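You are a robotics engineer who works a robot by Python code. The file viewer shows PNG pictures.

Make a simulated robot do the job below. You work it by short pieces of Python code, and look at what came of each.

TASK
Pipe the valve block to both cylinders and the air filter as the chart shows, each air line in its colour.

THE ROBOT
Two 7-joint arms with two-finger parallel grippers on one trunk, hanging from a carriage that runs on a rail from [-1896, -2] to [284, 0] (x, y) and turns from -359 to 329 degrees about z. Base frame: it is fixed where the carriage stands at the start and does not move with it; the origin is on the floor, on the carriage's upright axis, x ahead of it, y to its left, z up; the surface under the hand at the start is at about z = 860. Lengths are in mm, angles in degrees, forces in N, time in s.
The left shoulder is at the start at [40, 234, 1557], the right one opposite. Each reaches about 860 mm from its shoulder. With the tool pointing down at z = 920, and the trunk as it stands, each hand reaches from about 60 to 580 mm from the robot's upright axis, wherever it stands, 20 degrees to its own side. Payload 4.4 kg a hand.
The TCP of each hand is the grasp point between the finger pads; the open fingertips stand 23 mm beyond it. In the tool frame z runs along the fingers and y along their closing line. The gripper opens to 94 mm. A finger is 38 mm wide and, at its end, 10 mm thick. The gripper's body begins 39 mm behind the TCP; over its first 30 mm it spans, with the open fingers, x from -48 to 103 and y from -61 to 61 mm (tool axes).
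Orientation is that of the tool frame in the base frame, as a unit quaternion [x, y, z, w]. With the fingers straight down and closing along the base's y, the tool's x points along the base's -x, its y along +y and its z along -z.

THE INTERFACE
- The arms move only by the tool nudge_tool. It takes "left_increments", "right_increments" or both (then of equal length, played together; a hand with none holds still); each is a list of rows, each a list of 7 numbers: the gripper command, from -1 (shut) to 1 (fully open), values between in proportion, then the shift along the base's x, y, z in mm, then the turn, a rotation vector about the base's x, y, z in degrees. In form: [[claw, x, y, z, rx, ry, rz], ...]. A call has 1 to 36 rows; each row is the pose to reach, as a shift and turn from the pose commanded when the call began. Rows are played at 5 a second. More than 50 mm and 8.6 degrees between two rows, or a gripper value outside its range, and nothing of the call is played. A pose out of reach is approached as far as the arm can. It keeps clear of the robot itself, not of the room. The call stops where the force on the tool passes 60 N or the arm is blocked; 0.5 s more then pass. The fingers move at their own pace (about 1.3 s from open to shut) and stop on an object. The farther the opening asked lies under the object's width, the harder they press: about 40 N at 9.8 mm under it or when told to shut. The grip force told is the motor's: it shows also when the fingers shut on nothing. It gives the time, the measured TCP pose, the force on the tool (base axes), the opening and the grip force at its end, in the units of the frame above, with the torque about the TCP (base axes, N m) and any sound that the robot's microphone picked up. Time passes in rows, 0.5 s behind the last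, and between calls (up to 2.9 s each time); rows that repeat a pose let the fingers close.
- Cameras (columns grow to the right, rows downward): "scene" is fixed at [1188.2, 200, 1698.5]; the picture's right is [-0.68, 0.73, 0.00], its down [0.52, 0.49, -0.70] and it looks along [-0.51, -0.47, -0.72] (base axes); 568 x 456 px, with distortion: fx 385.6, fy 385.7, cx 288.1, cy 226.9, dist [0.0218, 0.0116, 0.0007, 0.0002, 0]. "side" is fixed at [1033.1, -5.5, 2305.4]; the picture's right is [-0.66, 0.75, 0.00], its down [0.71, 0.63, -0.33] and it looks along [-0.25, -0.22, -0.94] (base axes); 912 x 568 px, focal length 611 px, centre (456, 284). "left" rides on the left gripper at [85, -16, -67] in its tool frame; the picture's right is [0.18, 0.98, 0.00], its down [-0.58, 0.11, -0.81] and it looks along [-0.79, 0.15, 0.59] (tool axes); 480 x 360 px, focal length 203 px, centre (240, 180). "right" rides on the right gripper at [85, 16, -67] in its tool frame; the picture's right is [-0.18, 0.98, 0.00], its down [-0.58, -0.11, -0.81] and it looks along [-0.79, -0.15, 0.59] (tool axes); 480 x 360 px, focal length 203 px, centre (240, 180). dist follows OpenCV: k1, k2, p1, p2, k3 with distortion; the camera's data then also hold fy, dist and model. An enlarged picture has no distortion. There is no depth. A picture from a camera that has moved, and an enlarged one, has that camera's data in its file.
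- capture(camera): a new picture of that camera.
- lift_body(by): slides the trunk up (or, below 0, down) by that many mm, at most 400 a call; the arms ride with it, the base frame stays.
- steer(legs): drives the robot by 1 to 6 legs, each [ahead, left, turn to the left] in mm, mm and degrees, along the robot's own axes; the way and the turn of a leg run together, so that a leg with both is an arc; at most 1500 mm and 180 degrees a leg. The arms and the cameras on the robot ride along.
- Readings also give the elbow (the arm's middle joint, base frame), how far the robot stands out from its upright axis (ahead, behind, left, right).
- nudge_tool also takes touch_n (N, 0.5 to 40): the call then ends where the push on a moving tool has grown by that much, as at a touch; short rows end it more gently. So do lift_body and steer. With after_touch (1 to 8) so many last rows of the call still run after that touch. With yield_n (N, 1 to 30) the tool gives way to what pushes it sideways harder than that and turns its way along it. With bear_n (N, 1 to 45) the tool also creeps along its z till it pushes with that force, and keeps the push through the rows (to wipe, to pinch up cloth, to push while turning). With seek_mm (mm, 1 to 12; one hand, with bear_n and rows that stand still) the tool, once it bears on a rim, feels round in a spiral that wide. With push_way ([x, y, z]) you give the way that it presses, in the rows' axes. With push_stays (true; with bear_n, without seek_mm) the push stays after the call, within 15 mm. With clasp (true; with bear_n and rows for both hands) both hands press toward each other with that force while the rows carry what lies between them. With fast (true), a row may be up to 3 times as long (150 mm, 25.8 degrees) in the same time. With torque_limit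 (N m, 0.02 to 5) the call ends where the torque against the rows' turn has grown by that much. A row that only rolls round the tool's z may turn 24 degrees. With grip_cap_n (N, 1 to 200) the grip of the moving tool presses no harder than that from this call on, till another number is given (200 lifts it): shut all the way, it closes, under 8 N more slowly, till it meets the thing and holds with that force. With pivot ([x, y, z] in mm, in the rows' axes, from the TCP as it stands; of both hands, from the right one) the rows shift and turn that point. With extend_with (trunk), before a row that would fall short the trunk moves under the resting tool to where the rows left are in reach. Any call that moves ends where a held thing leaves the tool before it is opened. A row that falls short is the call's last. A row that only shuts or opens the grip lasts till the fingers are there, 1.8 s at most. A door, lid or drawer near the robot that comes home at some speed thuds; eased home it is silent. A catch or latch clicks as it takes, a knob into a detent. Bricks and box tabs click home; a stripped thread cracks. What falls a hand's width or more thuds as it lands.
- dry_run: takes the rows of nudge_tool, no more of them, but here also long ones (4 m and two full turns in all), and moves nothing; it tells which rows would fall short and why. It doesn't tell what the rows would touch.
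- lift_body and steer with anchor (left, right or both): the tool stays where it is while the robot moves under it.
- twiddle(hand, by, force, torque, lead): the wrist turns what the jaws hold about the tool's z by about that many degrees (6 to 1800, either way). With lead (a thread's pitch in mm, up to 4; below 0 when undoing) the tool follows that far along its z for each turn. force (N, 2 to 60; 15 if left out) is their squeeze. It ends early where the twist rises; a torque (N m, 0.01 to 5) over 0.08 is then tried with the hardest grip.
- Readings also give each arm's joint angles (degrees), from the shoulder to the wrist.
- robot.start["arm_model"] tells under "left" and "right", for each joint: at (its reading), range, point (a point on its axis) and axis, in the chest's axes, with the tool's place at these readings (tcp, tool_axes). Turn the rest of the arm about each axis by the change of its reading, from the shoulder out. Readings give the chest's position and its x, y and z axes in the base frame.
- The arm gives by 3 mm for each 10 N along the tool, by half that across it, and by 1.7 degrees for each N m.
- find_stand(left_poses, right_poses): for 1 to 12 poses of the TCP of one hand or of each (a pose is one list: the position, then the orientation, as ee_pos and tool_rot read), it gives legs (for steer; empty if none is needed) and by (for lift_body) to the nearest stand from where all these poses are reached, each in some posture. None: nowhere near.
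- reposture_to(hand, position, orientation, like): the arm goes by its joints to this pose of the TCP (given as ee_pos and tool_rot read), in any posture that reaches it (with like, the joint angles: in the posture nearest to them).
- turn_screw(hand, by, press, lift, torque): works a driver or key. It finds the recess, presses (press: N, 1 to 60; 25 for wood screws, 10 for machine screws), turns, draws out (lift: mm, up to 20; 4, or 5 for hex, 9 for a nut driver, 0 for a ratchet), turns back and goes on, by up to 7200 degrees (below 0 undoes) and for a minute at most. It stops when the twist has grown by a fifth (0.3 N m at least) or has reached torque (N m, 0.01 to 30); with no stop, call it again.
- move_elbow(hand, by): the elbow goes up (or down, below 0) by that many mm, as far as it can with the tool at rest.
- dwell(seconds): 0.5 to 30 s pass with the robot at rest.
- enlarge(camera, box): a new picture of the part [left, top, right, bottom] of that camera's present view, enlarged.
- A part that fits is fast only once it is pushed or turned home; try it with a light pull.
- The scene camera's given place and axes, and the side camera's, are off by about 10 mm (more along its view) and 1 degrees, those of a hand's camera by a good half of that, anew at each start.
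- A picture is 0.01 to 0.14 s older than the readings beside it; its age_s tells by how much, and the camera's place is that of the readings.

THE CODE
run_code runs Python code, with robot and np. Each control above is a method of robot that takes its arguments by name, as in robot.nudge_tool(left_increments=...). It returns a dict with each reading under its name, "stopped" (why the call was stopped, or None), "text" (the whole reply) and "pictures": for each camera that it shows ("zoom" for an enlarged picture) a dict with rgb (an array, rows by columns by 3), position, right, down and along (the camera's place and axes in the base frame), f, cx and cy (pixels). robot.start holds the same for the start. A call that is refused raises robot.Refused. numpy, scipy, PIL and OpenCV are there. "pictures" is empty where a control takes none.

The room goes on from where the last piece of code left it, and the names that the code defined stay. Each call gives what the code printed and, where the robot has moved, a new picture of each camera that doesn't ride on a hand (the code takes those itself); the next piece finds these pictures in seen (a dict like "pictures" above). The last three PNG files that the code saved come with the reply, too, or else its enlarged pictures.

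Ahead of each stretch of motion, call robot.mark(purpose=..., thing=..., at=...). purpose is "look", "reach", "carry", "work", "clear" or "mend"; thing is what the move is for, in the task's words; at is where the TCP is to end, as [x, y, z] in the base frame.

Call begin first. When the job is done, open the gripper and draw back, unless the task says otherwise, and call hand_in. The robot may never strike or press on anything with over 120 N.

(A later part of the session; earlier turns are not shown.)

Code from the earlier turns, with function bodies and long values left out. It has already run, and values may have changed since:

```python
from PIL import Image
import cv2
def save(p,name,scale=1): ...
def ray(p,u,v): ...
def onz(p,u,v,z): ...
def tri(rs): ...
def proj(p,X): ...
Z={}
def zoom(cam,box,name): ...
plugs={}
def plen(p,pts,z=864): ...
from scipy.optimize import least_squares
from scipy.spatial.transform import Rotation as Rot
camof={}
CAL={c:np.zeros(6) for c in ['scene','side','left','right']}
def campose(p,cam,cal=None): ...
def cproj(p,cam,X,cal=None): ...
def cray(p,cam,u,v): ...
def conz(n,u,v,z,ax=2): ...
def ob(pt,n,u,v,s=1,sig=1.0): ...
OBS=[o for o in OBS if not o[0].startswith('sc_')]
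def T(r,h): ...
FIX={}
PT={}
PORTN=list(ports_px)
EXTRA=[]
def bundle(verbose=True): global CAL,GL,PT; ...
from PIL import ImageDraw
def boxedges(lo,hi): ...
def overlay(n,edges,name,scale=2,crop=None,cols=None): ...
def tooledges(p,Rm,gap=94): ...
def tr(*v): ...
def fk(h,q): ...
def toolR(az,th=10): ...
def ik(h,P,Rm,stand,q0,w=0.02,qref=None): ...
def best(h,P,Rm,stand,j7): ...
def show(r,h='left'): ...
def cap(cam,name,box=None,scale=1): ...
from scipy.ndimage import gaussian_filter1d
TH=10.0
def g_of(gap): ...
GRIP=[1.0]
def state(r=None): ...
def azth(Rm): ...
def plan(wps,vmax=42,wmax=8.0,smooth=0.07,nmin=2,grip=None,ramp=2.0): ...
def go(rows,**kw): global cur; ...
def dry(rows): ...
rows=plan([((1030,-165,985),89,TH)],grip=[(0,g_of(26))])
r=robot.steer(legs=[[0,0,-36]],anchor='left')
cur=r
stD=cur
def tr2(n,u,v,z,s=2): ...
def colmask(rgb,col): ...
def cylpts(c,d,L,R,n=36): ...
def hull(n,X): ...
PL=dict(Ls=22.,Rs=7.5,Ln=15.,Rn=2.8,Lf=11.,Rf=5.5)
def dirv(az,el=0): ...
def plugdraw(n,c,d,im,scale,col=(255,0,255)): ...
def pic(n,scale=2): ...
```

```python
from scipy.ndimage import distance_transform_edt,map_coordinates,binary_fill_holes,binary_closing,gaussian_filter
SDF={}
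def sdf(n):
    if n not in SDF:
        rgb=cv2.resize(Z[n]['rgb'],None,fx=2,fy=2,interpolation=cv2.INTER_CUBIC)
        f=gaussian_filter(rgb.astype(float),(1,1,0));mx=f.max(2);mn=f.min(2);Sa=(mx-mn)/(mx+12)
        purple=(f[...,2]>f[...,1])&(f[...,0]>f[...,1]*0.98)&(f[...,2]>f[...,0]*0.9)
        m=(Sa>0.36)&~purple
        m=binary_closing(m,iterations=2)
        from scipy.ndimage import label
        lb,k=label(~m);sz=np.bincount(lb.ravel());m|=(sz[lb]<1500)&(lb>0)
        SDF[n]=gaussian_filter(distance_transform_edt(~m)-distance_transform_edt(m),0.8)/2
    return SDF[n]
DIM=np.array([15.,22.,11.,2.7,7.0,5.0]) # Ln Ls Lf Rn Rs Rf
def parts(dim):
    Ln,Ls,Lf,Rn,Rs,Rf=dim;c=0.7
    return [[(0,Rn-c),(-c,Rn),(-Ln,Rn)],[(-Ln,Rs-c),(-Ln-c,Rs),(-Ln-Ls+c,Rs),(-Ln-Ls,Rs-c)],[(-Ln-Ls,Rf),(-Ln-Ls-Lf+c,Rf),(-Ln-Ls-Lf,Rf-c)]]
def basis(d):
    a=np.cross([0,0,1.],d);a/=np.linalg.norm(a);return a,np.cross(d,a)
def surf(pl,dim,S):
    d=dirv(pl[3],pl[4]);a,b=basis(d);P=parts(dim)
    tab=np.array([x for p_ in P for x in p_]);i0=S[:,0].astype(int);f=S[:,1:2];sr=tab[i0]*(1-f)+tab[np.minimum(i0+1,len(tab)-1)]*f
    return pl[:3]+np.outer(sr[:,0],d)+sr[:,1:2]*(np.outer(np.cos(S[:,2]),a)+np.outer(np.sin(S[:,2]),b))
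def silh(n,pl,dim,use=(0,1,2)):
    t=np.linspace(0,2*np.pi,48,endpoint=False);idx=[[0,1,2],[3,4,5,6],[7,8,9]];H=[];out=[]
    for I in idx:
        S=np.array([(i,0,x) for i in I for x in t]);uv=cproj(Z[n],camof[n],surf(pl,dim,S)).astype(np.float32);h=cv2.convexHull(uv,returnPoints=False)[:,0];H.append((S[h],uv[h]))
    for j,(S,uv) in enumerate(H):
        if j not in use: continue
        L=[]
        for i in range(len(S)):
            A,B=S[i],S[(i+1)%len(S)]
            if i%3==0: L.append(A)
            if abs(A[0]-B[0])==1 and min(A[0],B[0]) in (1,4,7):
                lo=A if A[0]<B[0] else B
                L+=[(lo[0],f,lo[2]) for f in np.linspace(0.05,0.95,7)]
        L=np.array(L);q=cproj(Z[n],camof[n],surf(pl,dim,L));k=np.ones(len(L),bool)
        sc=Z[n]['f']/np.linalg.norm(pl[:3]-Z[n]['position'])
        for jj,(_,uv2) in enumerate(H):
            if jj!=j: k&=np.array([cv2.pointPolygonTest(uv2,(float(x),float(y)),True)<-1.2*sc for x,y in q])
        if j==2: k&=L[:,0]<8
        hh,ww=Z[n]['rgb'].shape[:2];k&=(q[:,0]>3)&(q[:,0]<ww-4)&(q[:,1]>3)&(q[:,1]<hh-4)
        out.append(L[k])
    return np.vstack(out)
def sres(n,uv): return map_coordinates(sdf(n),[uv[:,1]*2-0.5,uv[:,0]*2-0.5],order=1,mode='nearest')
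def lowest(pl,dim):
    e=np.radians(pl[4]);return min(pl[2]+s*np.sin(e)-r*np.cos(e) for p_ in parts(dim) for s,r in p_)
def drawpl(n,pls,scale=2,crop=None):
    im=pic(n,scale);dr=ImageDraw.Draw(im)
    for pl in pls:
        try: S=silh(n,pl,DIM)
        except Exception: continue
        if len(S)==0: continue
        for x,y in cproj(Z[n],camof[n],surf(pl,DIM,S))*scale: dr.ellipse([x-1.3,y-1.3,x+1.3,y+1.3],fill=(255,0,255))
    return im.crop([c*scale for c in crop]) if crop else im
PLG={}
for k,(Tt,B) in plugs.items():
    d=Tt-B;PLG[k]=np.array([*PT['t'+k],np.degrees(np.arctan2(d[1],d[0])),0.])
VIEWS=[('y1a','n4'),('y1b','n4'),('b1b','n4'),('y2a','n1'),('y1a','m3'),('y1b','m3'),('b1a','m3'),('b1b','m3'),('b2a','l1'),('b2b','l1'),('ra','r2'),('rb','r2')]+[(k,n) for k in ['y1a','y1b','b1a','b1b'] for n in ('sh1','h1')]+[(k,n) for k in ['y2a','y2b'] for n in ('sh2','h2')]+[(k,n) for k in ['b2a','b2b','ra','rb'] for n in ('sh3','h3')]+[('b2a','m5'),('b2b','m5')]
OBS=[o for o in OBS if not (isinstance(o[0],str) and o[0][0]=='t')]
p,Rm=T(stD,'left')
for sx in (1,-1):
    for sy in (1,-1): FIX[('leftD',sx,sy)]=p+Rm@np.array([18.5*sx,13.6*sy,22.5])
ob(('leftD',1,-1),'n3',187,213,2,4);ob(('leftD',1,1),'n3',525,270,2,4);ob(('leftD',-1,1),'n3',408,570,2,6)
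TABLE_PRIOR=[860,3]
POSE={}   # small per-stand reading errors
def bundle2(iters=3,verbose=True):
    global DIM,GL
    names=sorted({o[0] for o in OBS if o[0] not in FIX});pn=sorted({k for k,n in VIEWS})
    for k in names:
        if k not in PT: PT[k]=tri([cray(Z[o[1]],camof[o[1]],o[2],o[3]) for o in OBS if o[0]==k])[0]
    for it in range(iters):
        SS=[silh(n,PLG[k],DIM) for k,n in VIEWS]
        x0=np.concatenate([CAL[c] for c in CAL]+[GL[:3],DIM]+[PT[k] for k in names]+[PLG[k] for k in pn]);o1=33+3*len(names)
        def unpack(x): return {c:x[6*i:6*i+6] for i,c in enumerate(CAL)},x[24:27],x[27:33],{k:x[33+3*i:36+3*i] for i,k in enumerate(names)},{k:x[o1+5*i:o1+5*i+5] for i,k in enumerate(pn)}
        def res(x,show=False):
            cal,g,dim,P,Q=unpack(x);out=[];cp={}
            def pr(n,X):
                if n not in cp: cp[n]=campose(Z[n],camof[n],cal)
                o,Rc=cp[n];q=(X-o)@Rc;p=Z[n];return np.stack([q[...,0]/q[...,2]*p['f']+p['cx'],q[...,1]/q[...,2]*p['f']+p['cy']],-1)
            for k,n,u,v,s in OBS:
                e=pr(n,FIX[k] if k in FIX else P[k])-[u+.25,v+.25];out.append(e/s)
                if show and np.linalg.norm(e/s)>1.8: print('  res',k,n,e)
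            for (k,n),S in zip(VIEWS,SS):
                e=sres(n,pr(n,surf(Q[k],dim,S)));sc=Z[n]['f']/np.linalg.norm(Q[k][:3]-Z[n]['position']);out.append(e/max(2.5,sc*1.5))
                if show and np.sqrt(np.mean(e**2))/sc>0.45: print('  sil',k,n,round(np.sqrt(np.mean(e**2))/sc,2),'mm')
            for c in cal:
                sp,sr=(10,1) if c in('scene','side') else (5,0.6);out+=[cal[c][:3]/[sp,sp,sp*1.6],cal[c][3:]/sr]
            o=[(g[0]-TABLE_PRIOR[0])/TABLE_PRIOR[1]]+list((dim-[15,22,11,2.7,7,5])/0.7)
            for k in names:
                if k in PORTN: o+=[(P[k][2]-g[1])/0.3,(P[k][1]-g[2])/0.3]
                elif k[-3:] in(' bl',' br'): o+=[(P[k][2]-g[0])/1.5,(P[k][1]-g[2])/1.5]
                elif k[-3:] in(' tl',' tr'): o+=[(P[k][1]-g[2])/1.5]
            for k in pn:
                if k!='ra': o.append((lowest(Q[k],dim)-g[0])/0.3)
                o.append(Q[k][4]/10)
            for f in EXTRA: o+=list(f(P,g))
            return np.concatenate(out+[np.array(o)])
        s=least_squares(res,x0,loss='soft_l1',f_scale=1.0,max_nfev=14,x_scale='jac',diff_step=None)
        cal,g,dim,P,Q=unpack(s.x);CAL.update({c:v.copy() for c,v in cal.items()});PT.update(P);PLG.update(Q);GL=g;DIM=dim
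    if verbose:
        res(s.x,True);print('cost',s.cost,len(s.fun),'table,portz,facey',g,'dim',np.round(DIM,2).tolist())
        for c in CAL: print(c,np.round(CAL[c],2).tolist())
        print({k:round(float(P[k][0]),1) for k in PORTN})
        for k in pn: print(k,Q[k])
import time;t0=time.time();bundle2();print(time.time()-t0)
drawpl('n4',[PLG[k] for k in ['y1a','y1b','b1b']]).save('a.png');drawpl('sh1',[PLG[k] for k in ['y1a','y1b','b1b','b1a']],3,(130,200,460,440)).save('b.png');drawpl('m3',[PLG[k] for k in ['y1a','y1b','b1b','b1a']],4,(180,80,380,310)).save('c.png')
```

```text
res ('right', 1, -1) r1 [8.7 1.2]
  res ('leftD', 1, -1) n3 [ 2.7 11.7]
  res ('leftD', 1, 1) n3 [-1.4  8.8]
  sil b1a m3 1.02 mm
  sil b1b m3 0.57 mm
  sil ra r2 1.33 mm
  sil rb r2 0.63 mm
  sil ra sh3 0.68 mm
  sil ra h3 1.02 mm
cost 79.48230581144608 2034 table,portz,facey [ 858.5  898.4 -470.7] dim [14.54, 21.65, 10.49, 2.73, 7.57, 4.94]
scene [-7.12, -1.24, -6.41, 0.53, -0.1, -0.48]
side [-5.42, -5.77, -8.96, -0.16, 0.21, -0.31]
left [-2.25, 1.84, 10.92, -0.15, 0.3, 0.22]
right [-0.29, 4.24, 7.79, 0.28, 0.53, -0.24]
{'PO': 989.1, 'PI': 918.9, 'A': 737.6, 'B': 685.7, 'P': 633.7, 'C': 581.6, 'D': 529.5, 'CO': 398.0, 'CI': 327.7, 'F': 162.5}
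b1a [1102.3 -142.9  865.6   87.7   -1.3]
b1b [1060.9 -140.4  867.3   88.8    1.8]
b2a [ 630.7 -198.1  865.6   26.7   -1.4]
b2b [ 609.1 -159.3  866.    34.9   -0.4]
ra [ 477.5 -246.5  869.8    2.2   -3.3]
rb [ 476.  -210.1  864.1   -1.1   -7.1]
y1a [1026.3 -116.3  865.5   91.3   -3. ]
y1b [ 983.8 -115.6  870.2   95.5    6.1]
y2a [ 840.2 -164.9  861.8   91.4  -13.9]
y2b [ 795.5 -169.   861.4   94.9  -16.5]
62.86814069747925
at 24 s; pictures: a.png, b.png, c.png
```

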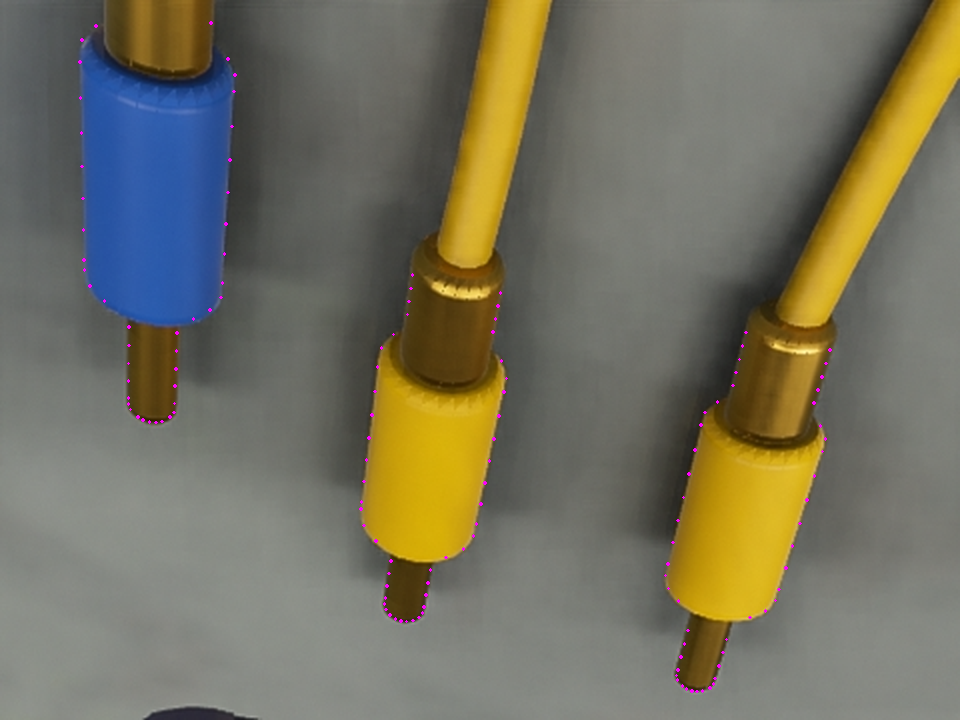

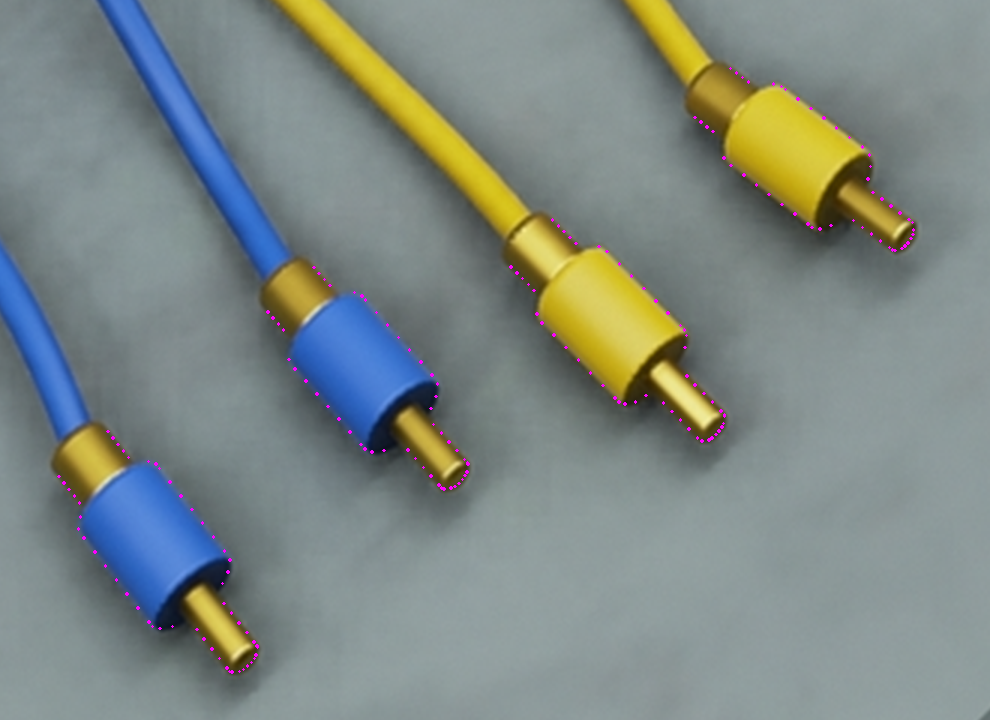

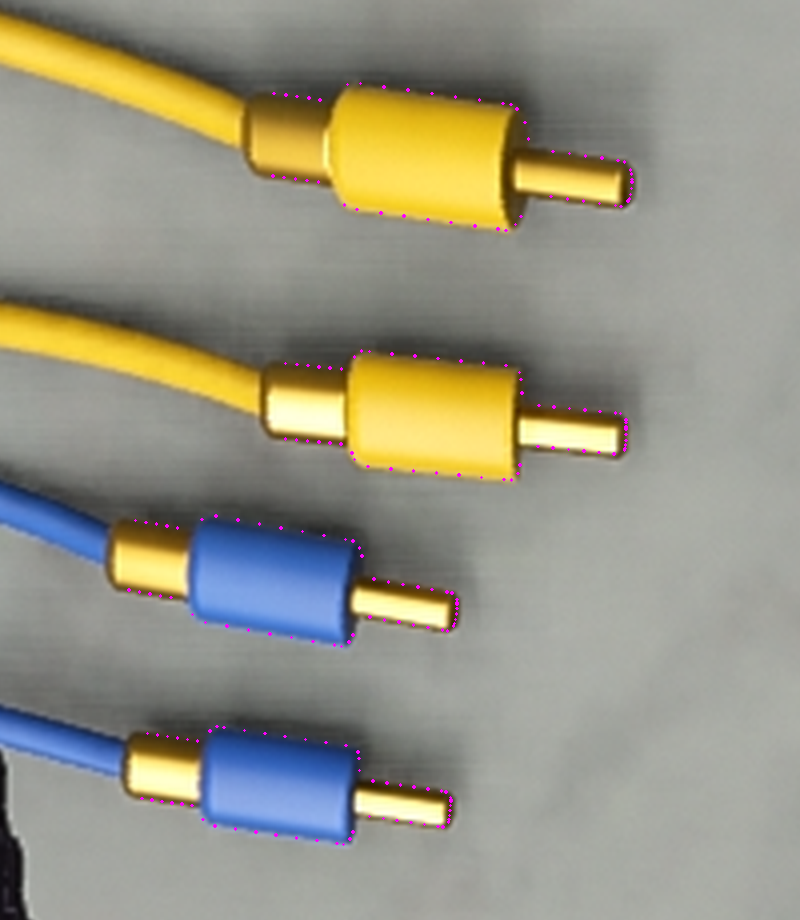

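```python
TABLE=[858.5]
def grasp_pose(pl,delta=2.5,fh=0.5,c=0.5,thmax=16):
    d=dirv(pl[3],pl[4]);a,b=basis(d);F=pl[:3]-d*(DIM[0]+delta)+b*fh
    th=np.degrees(np.arcsin(np.clip((F[2]-TABLE[0]-c)/38,-1,1)));th=min(th,thmax+pl[4])
    Rm=toolR(pl[3],th);return F-Rm@np.array([-19,0,23.]),pl[3],th
P,az,th=grasp_pose(PLG['y1a']);print(P,az,th)
go(plan([(P+[0,0,9],az,th)],vmax=30))
cap('left','a',[190,60,350,200],2);cap('scene','b',[185,335,265,400],2)
print(state()[0]-P)
```

```text
[1027.2 -156.7  885.4] 91.313828662608 12.009147640931024
t 25.1 stopped None pos [1026.8, -156.8, 893.2] F [0.0, 0.4, 0.0] Tq [-0.02, 0.04, 0.01] gap 26.3 gf 0.0 q [-34.8, 53.9, 18.4, 53.4, 68.4, -65.8, 143.3] el [828.7, -12.0, 1238.8]
   az,th [91.17, 12.1] roll 0.28 rows 6 chest z 1430.1
    ["left joints allow a turn about the tool's z of: [310.0, -30.0]"]
[-0.4 -0.1  7.8]
at 25 s; pictures: scene, side, a.png, b.png
```

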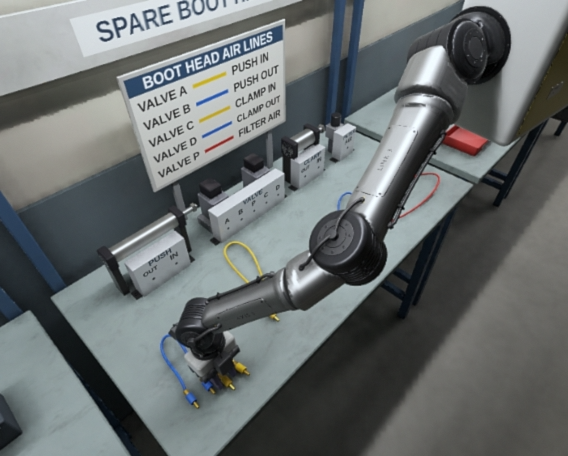

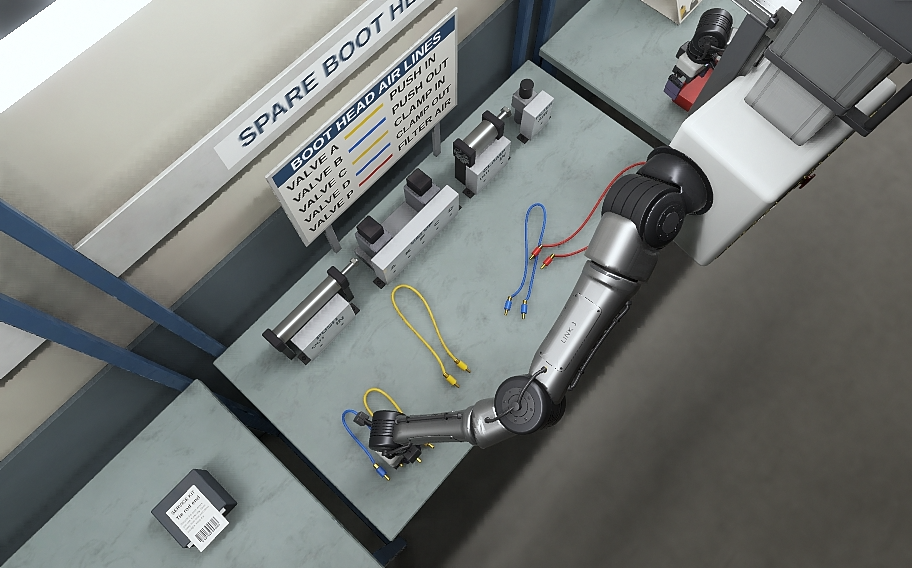

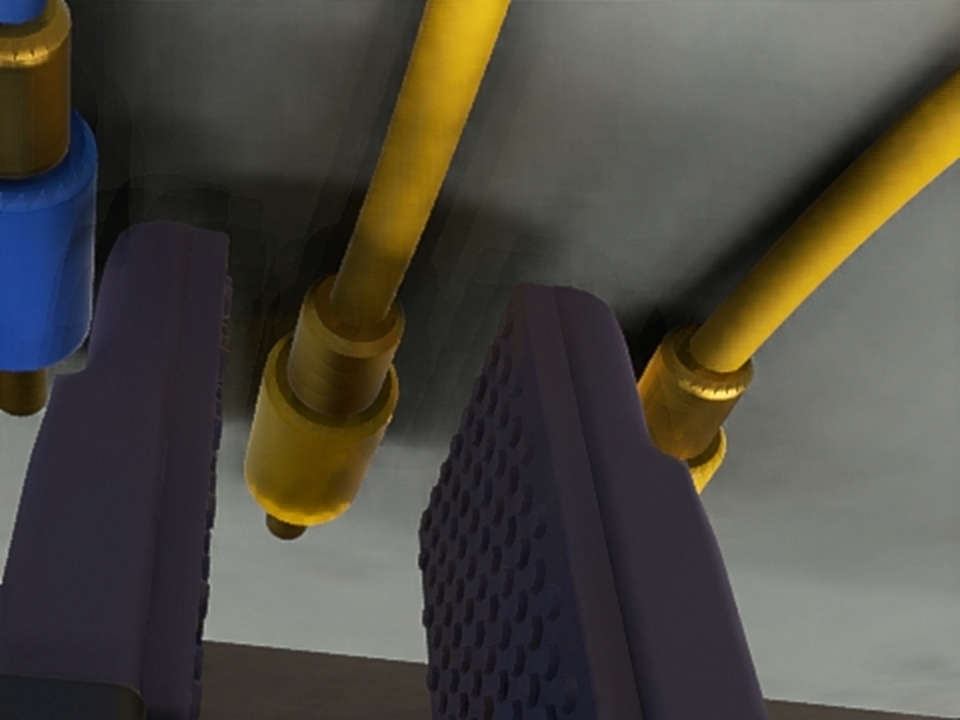

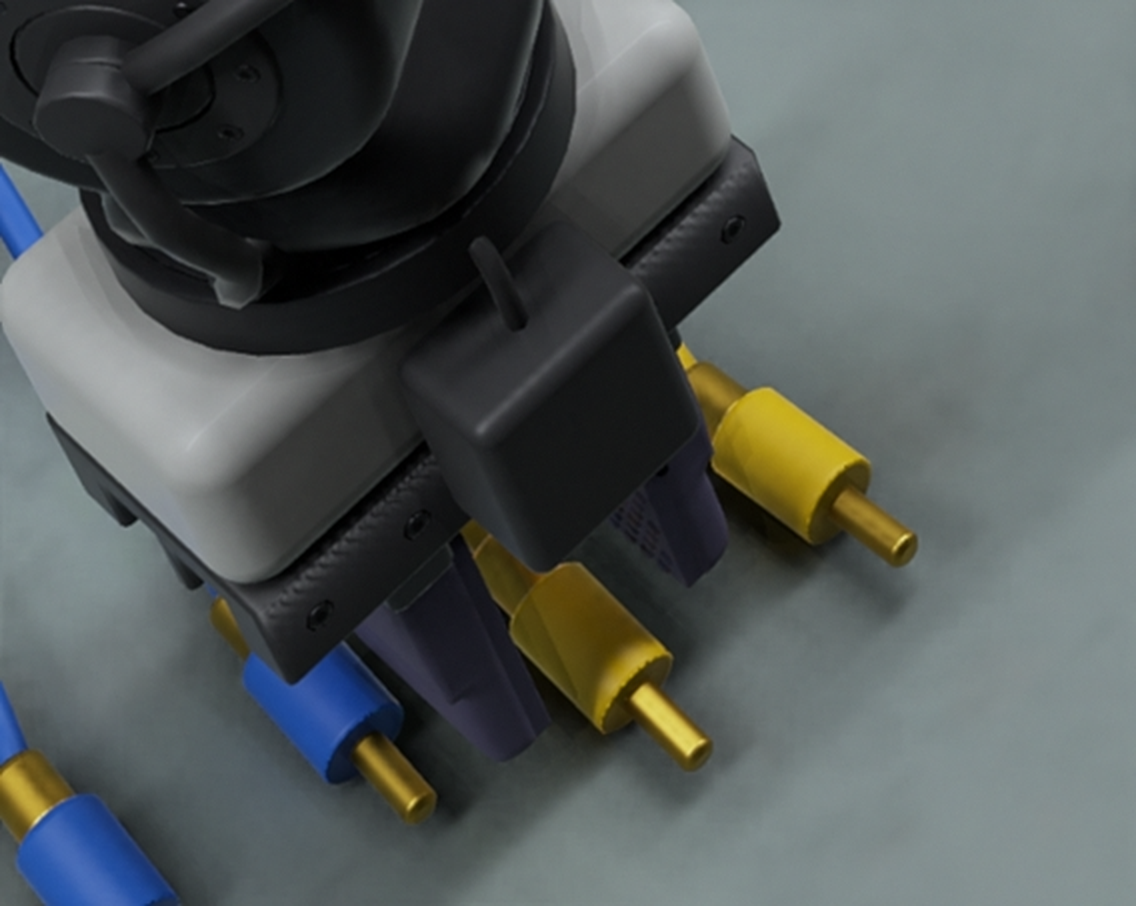

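```python
def keep(n,new): Z[new]=Z[n];camof[new]=camof[n];SDF.pop(new,None)
keep('a','o1');keep('b','o2');stE=cur
def fingers(p,Rm,gap):
    E=[]
    for lo,hi,col in [((-19,gap/2,-23),(19,gap/2+10,23),(0,255,0)),((-19,-gap/2-10,-23),(19,-gap/2,23),(0,255,0)),((-47,-14,-79),(-26,14,-45),(255,0,0))]:
        E+=[(p+Rm@a,p+Rm@b,col) for a,b in boxedges(lo,hi)]
    return E
def drawall(n,pls,r,scale=2,crop=None):
    im=drawpl(n,pls,scale);d=ImageDraw.Draw(im)
    for a,b,col in fingers(*T(r,'left'),r['left_finger_gap']):
        if camof[n]=='left' and col[0]: continue
        d.line([tuple(cproj(Z[n],camof[n],a)*scale),tuple(cproj(Z[n],camof[n],b)*scale)],fill=col)
    return im.crop([c*scale for c in crop]) if crop else im
drawall('o1',[PLG[k] for k in ['y1a','y1b','b1b']],cur).save('a.png');drawall('o2',[PLG[k] for k in ['y1a','y1b','b1b']],cur).save('b.png')
print('lever',np.round(CAL['left'],2))
```

```text
lever [-2.2  1.8 10.9 -0.1  0.3  0.2]
at 25 s; pictures: a.png, b.png
```

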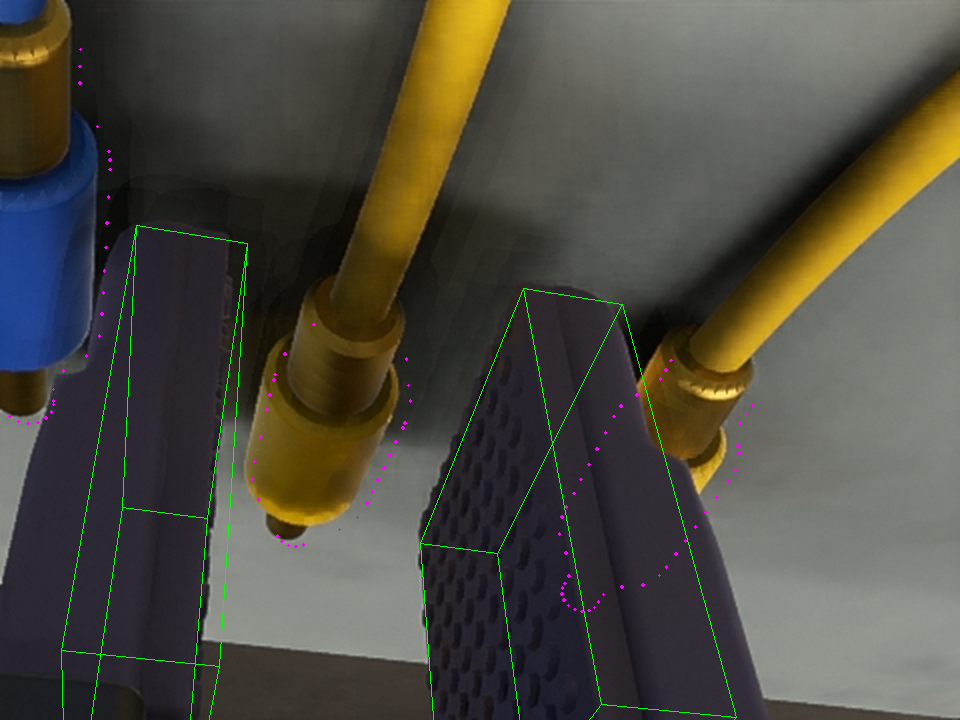

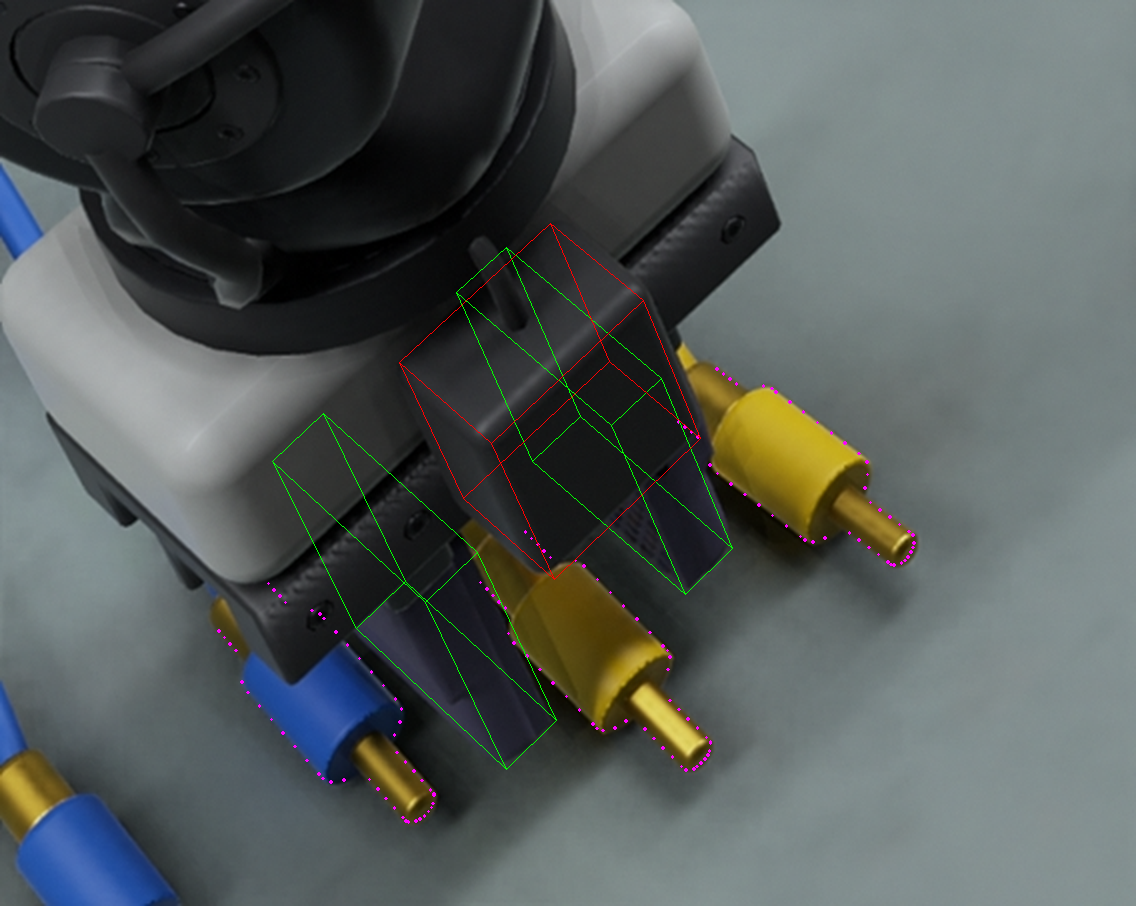

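```python
d=P-state()[0]
rows=[[GRIP[0],d[0],d[1],z,0,0,0] for z in (d[2]+4,d[2]+1.5,d[2],d[2]-1,d[2]-2,d[2]-3,d[2]-4)]
r=go(rows,touch_n=2.5)
p,Rm=state();print('low corner z',(p+Rm@[19,0,23])[2],'F',p+Rm@[-19,0,23])
```

```text
t 26.4 stopped stopped in row 4 (left hand): the force on the tool changed by as much as was asked; the commanded pose now lies on the row's line, as far along as the tool got pos [1026.3, -158.5, 885.7] F [-1.2, -0.6, 0.4] Tq [-0.03, 0.02, -0.01] gap 26.3 gf 0.0 q [-32.9, 53.6, 17.3, 51.4, 67.9, -65.4, 142.2] el [824.6, -16.6, 1233.5]
   az,th [91.16, 12.02] roll 0.2 rows 7 chest z 1430.1
    ["left joints allow a turn about the tool's z of: [310.0, -30.0]", "stopped in row 4 (left hand): the force on the tool changed by as much as was asked; the commanded pose now lies on the row's line, as far along as the tool got"]
low corner z 859.2476149502339 F [1025.8 -135.1  867.2]
at 26 s; pictures: scene, side
```

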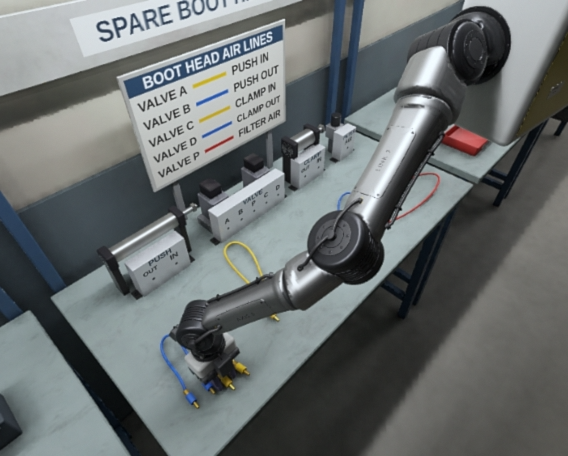

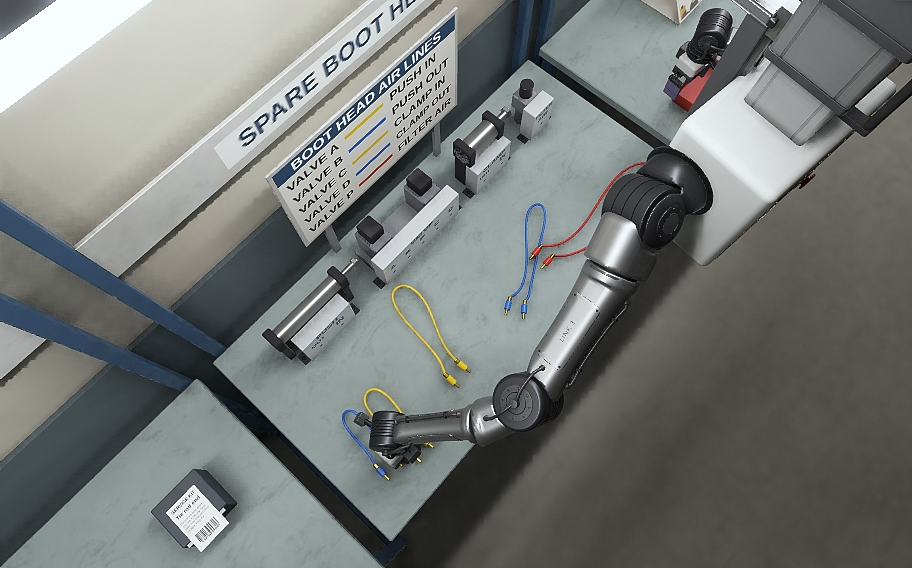

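```python
r=go([[-1,0.4,1.2,0,0,0,0]]*3)
cap('left','a',[190,60,350,200],0);cap('scene','b',[190,340,260,395],0);keep('a','o3');keep('b','o4');stF=cur
drawall('o3',[PLG[k] for k in ['y1a']],cur).save('a.png');drawall('o4',[PLG[k] for k in ['y1a','y1b','b1b']],cur).save('b.png')
```

```text
t 27.2 stopped None pos [1028.4, -157.3, 886.2] F [-0.4, 0.6, 0.7] Tq [0.01, 0.04, 0.02] gap 13.5 gf 39.7 q [-33.1, 53.5, 17.5, 51.5, 68.0, -65.3, 142.2] el [824.8, -19.2, 1232.0]
   az,th [91.16, 12.02] roll 0.2 rows 3 chest z 1430.1
    ["left joints allow a turn about the tool's z of: [310.0, -30.0]"]
at 27 s; pictures: scene, side, a.png, b.png
```

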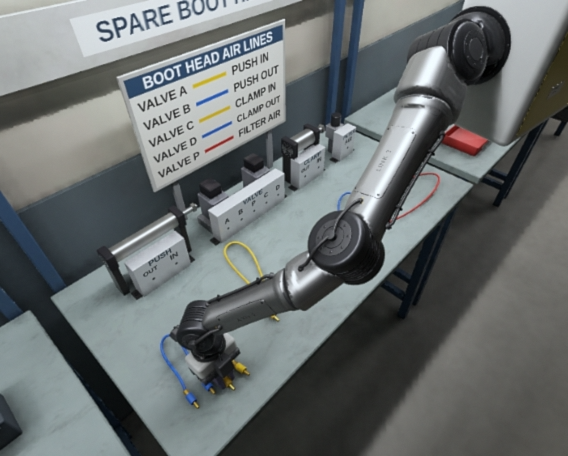

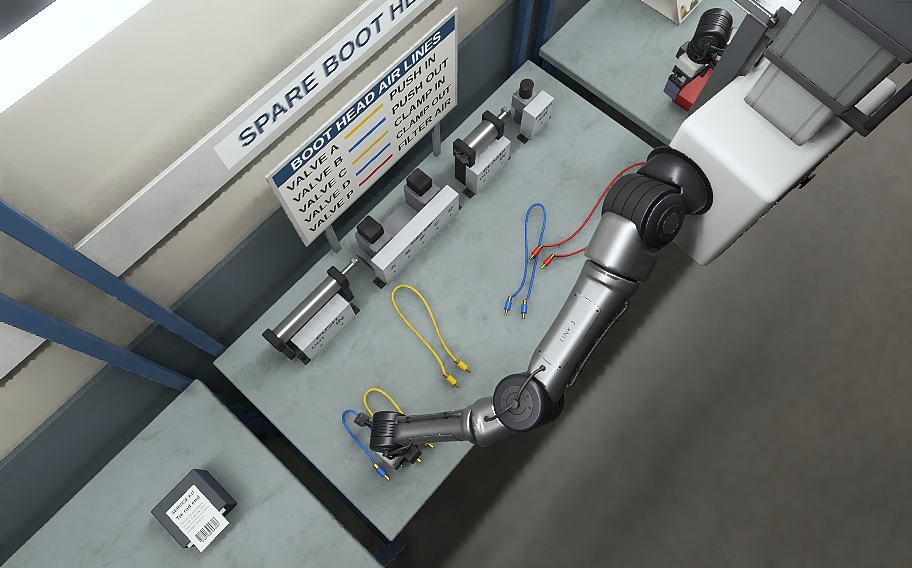

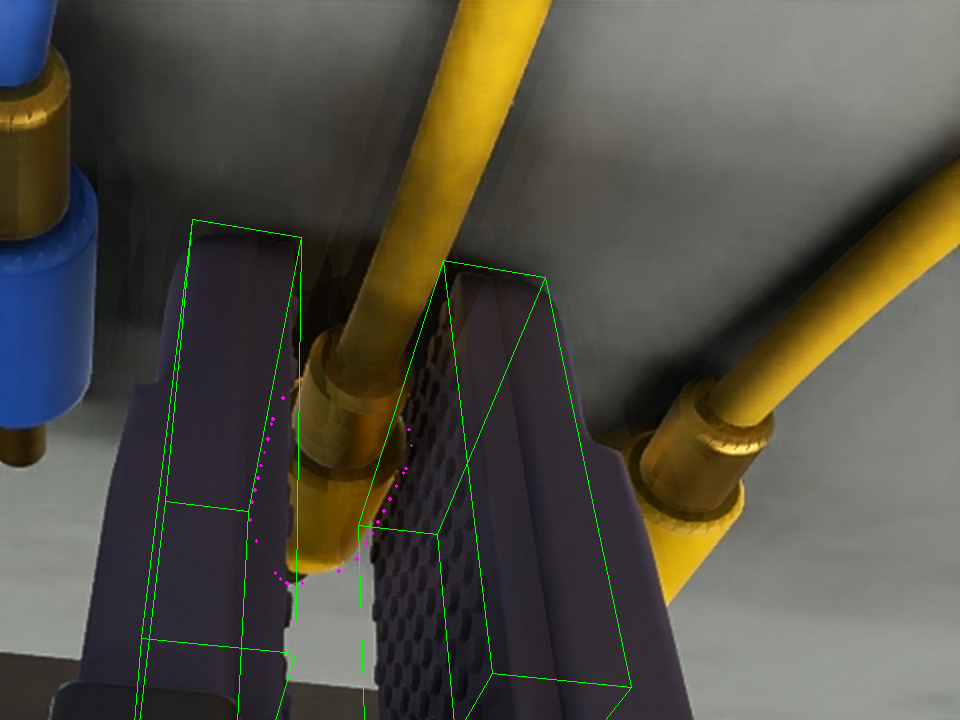

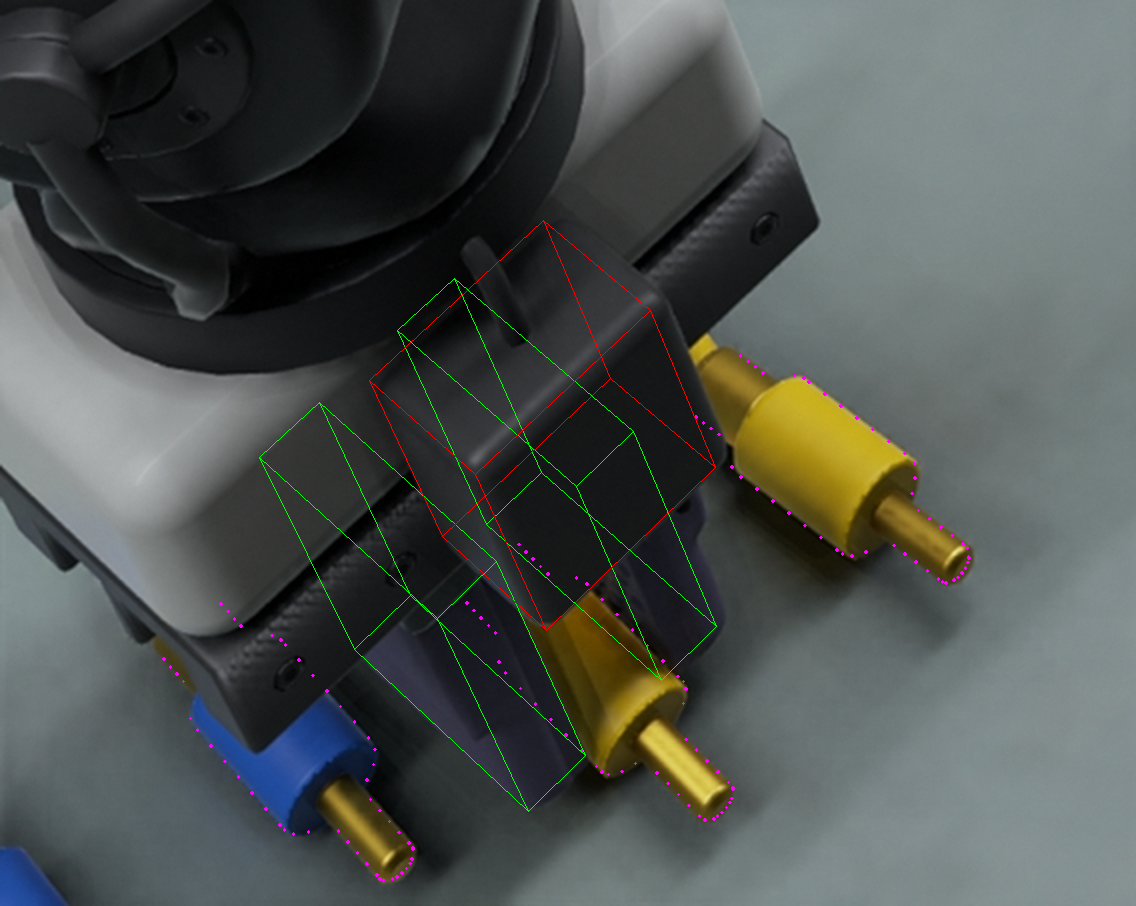

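```python
def inhand(pl,p,Rm):
    tip=Rm.T@(pl[:3]-p);tip[1]=0;return tip,azth(Rm)[1]-pl[4]
HELD=inhand(PLG['y1a'],np.array([1027.0,-157.3,885.8]),state()[1]);print(HELD)
def port_pose(k,stand,held=None):
    tip,th=held or HELD;Rm=toolR(-90,th);return PT[k]+[0,stand,0]-Rm@tip
Pp=port_pose('A',12);p0=state()[0];print(Pp)
rows=plan([(p0+[-3,-3,45],91,12),((900,-265,975),10,13),(Pp+[15,45,25],-82,HELD[1]),(Pp,-90,HELD[1])],smooth=0.04);dry(rows)
```

```text
(array([-35.9,   0. ,  28.4]), np.float64(15.064982307477369))
[ 737.6 -416.6  916.5]
26 left hand would fall short: row 26 (row 26: joint 3, 7 at its end (1 is at the shoulder); short by 3.0 mm and 81.0 degrees; another posture of the arm reaches the last pose; with extend_with the robot looks for a place from which the rows are in reach)
at 27 s; pictures: scene, side
```

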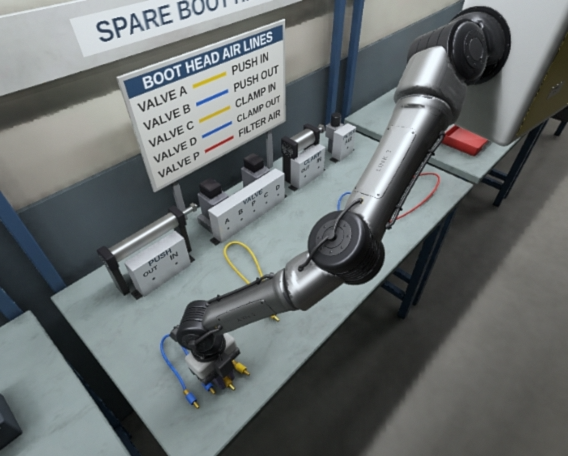

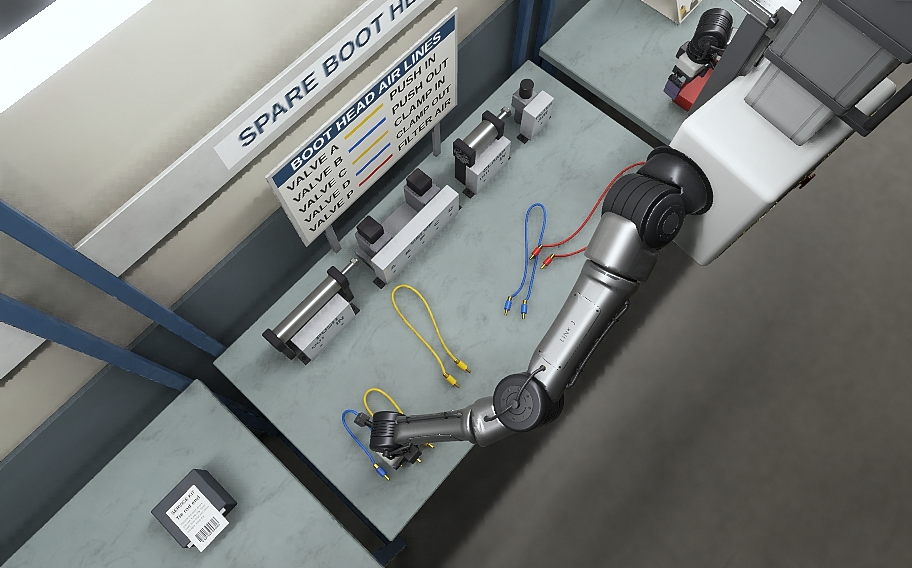

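```python
_plan=plan
def plan(*a,**k):
    rows=_plan(*a,**k);prev=np.zeros(3)
    for r_ in rows:
        v=np.array(r_[4:]);m=np.linalg.norm(v)
        if m>1e-6:
            w=v*(1-360/m)
            if np.linalg.norm(w-prev)<np.linalg.norm(v-prev): v=w
        r_[4:]=[round(float(x),3) for x in v];prev=v
    return rows
rows=plan([(p0+[-3,-3,45],91,12),((900,-265,975),10,13),(Pp+[15,45,25],-82,HELD[1]),(Pp,-90,HELD[1])],smooth=0.04);dry(rows);print(np.array(rows))
```

```text
26 every row is in reach
[[  -1.    -1.8   -1.6   10.4    0.    -0.    -0.8]
 [  -1.    -8.1   -7.1   34.7    0.    -0.    -4. ]
 [  -1.   -20.9  -17.9   50.1    0.1   -0.   -11.8]
 [  -1.   -33.1  -28.1   55.4    0.2   -0.1  -19.6]
 [  -1.   -45.2  -38.2   59.7    0.2   -0.1  -27.4]
 [  -1.   -57.3  -48.4   64.     0.3   -0.2  -35.3]
 [  -1.   -69.4  -58.5   68.2    0.4   -0.2  -43.1]
 [  -1.   -81.5  -68.6   72.4    0.4   -0.3  -50.9]
 [  -1.   -93.7  -78.7   76.7    0.5   -0.4  -58.7]
 [  -1.  -105.8  -88.8   80.8    0.5   -0.5  -66.5]
 [  -1.  -117.9  -98.8   84.4    0.6   -0.6  -74.4]
 [  -1.  -130.2 -108.6   86.1    0.6   -0.8  -82.2]
 [  -1.  -142.6 -117.9   85.1    0.7   -1.   -90. ]
 [  -1.  -155.1 -127.    82.7    0.8   -1.2  -97.8]
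 [  -1.  -167.7 -136.1   79.9    0.8   -1.5 -105.7]
 [  -1.  -180.2 -145.2   77.     0.9   -1.8 -113.5]
 [  -1.  -192.7 -154.2   74.2    0.9   -2.1 -121.3]
 [  -1.  -205.3 -163.3   71.3    0.9   -2.4 -129.1]
 [  -1.  -217.8 -172.4   68.5    0.8   -2.7 -136.9]
 [  -1.  -230.3 -181.4   65.6    0.7   -3.1 -144.8]
 [  -1.  -242.9 -190.5   62.8    0.6   -3.5 -152.6]
 [  -1.  -255.4 -200.1   59.6    0.4   -3.9 -160.4]
 [  -1.  -268.2 -213.2   54.3    0.2   -4.3 -168.2]
 [  -1.  -280.6 -234.7   43.6   -0.    -4.6 -175.4]
 [  -1.  -288.3 -253.    33.7   -0.2   -4.8 -179.7]
 [  -1.  -290.8 -259.3   30.3   -0.3   -4.8 -181.1]]
at 27 s; pictures: scene, side
```

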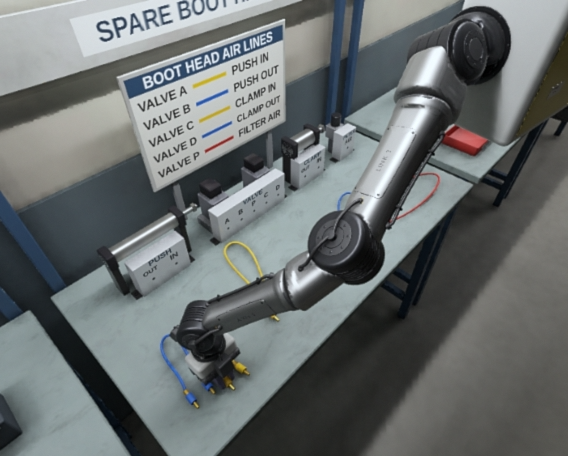

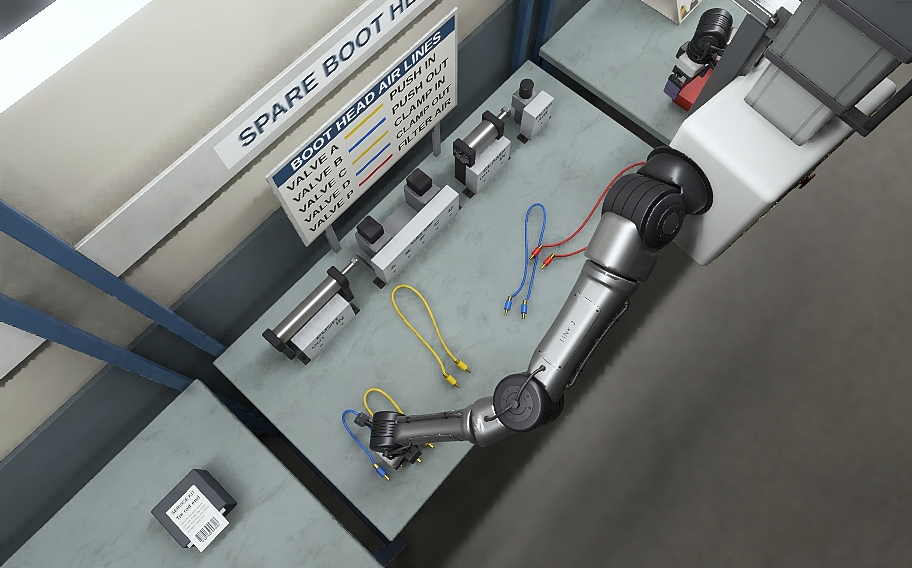

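```python
robot.mark(purpose='carry',thing='short yellow air line to valve port A',at=list(port_pose('A',-14.5)))
go(rows)
def zat(cam,X,name,half=None,scale=0):
    base=robot.capture(camera=cam)['pictures'][cam];uv=cproj(base,cam,X)
    if cam=='scene':
        x=(uv-[base['cx'],base['cy']])/base['f'];uv=x*(1+0.0218*(x@x)+0.0116*(x@x)**2)*base['f']+[base['cx'],base['cy']]
    H,W=base['rgb'].shape[:2];hw=half or W/12;hh=hw*H/W
    u=np.clip(uv[0],hw,W-hw);v=np.clip(uv[1],hh,H-hh);SDF.pop(name,None)
    return cap(cam,name,[u-hw,v-hh,u+hw,v+hh],scale)
def heldpl(r=None,held=None):
    p,Rm=state(r);tip,th=held or HELD;a,t=azth(Rm);return np.array([*(p+Rm@tip),a,t-th])
def drawport(im,n,k,scale=2,crop=(0,0)):
    d=ImageDraw.Draw(im);t=np.linspace(0,2*np.pi,16,endpoint=False)
    for x,y in (cproj(Z[n],camof[n],PT[k]+3.3*np.stack([np.cos(t),0*t,np.sin(t)],1))-crop)*scale: d.ellipse([x-1,y-1,x+1,y+1],fill=(0,255,255))
    return im
zat('scene',PT['A']+[0,15,0],'pA_s',30);zat('side',PT['A']+[0,15,0],'pA_d',50);zat('left',PT['A'],'pA_l',80);stG=cur
for n,f in [('pA_s','a'),('pA_d','b'),('pA_l','c')]:
    s=1 if camof[n]=='side' else 2
    im=drawall(n,[heldpl()],cur,s)
    for k in PORTN: drawport(im,n,k,s)
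    im.save(f+'.png')
```

```text
t 32.8 stopped None pos [737.7, -415.8, 916.3] F [0.0, -0.4, 0.1] Tq [-0.01, -0.01, -0.01] gap 13.4 gf 39.9 q [-9.0, 62.6, -24.9, 94.6, 47.9, -48.4, 29.6] el [830.1, -110.1, 1245.7]
   az,th [-89.86, 14.95] roll -0.18 rows 26 chest z 1430.8
    ["left joints allow a turn about the tool's z of: [220.0, -300.0]"]
at 33 s; pictures: scene, side, a.png, b.png, c.png
```

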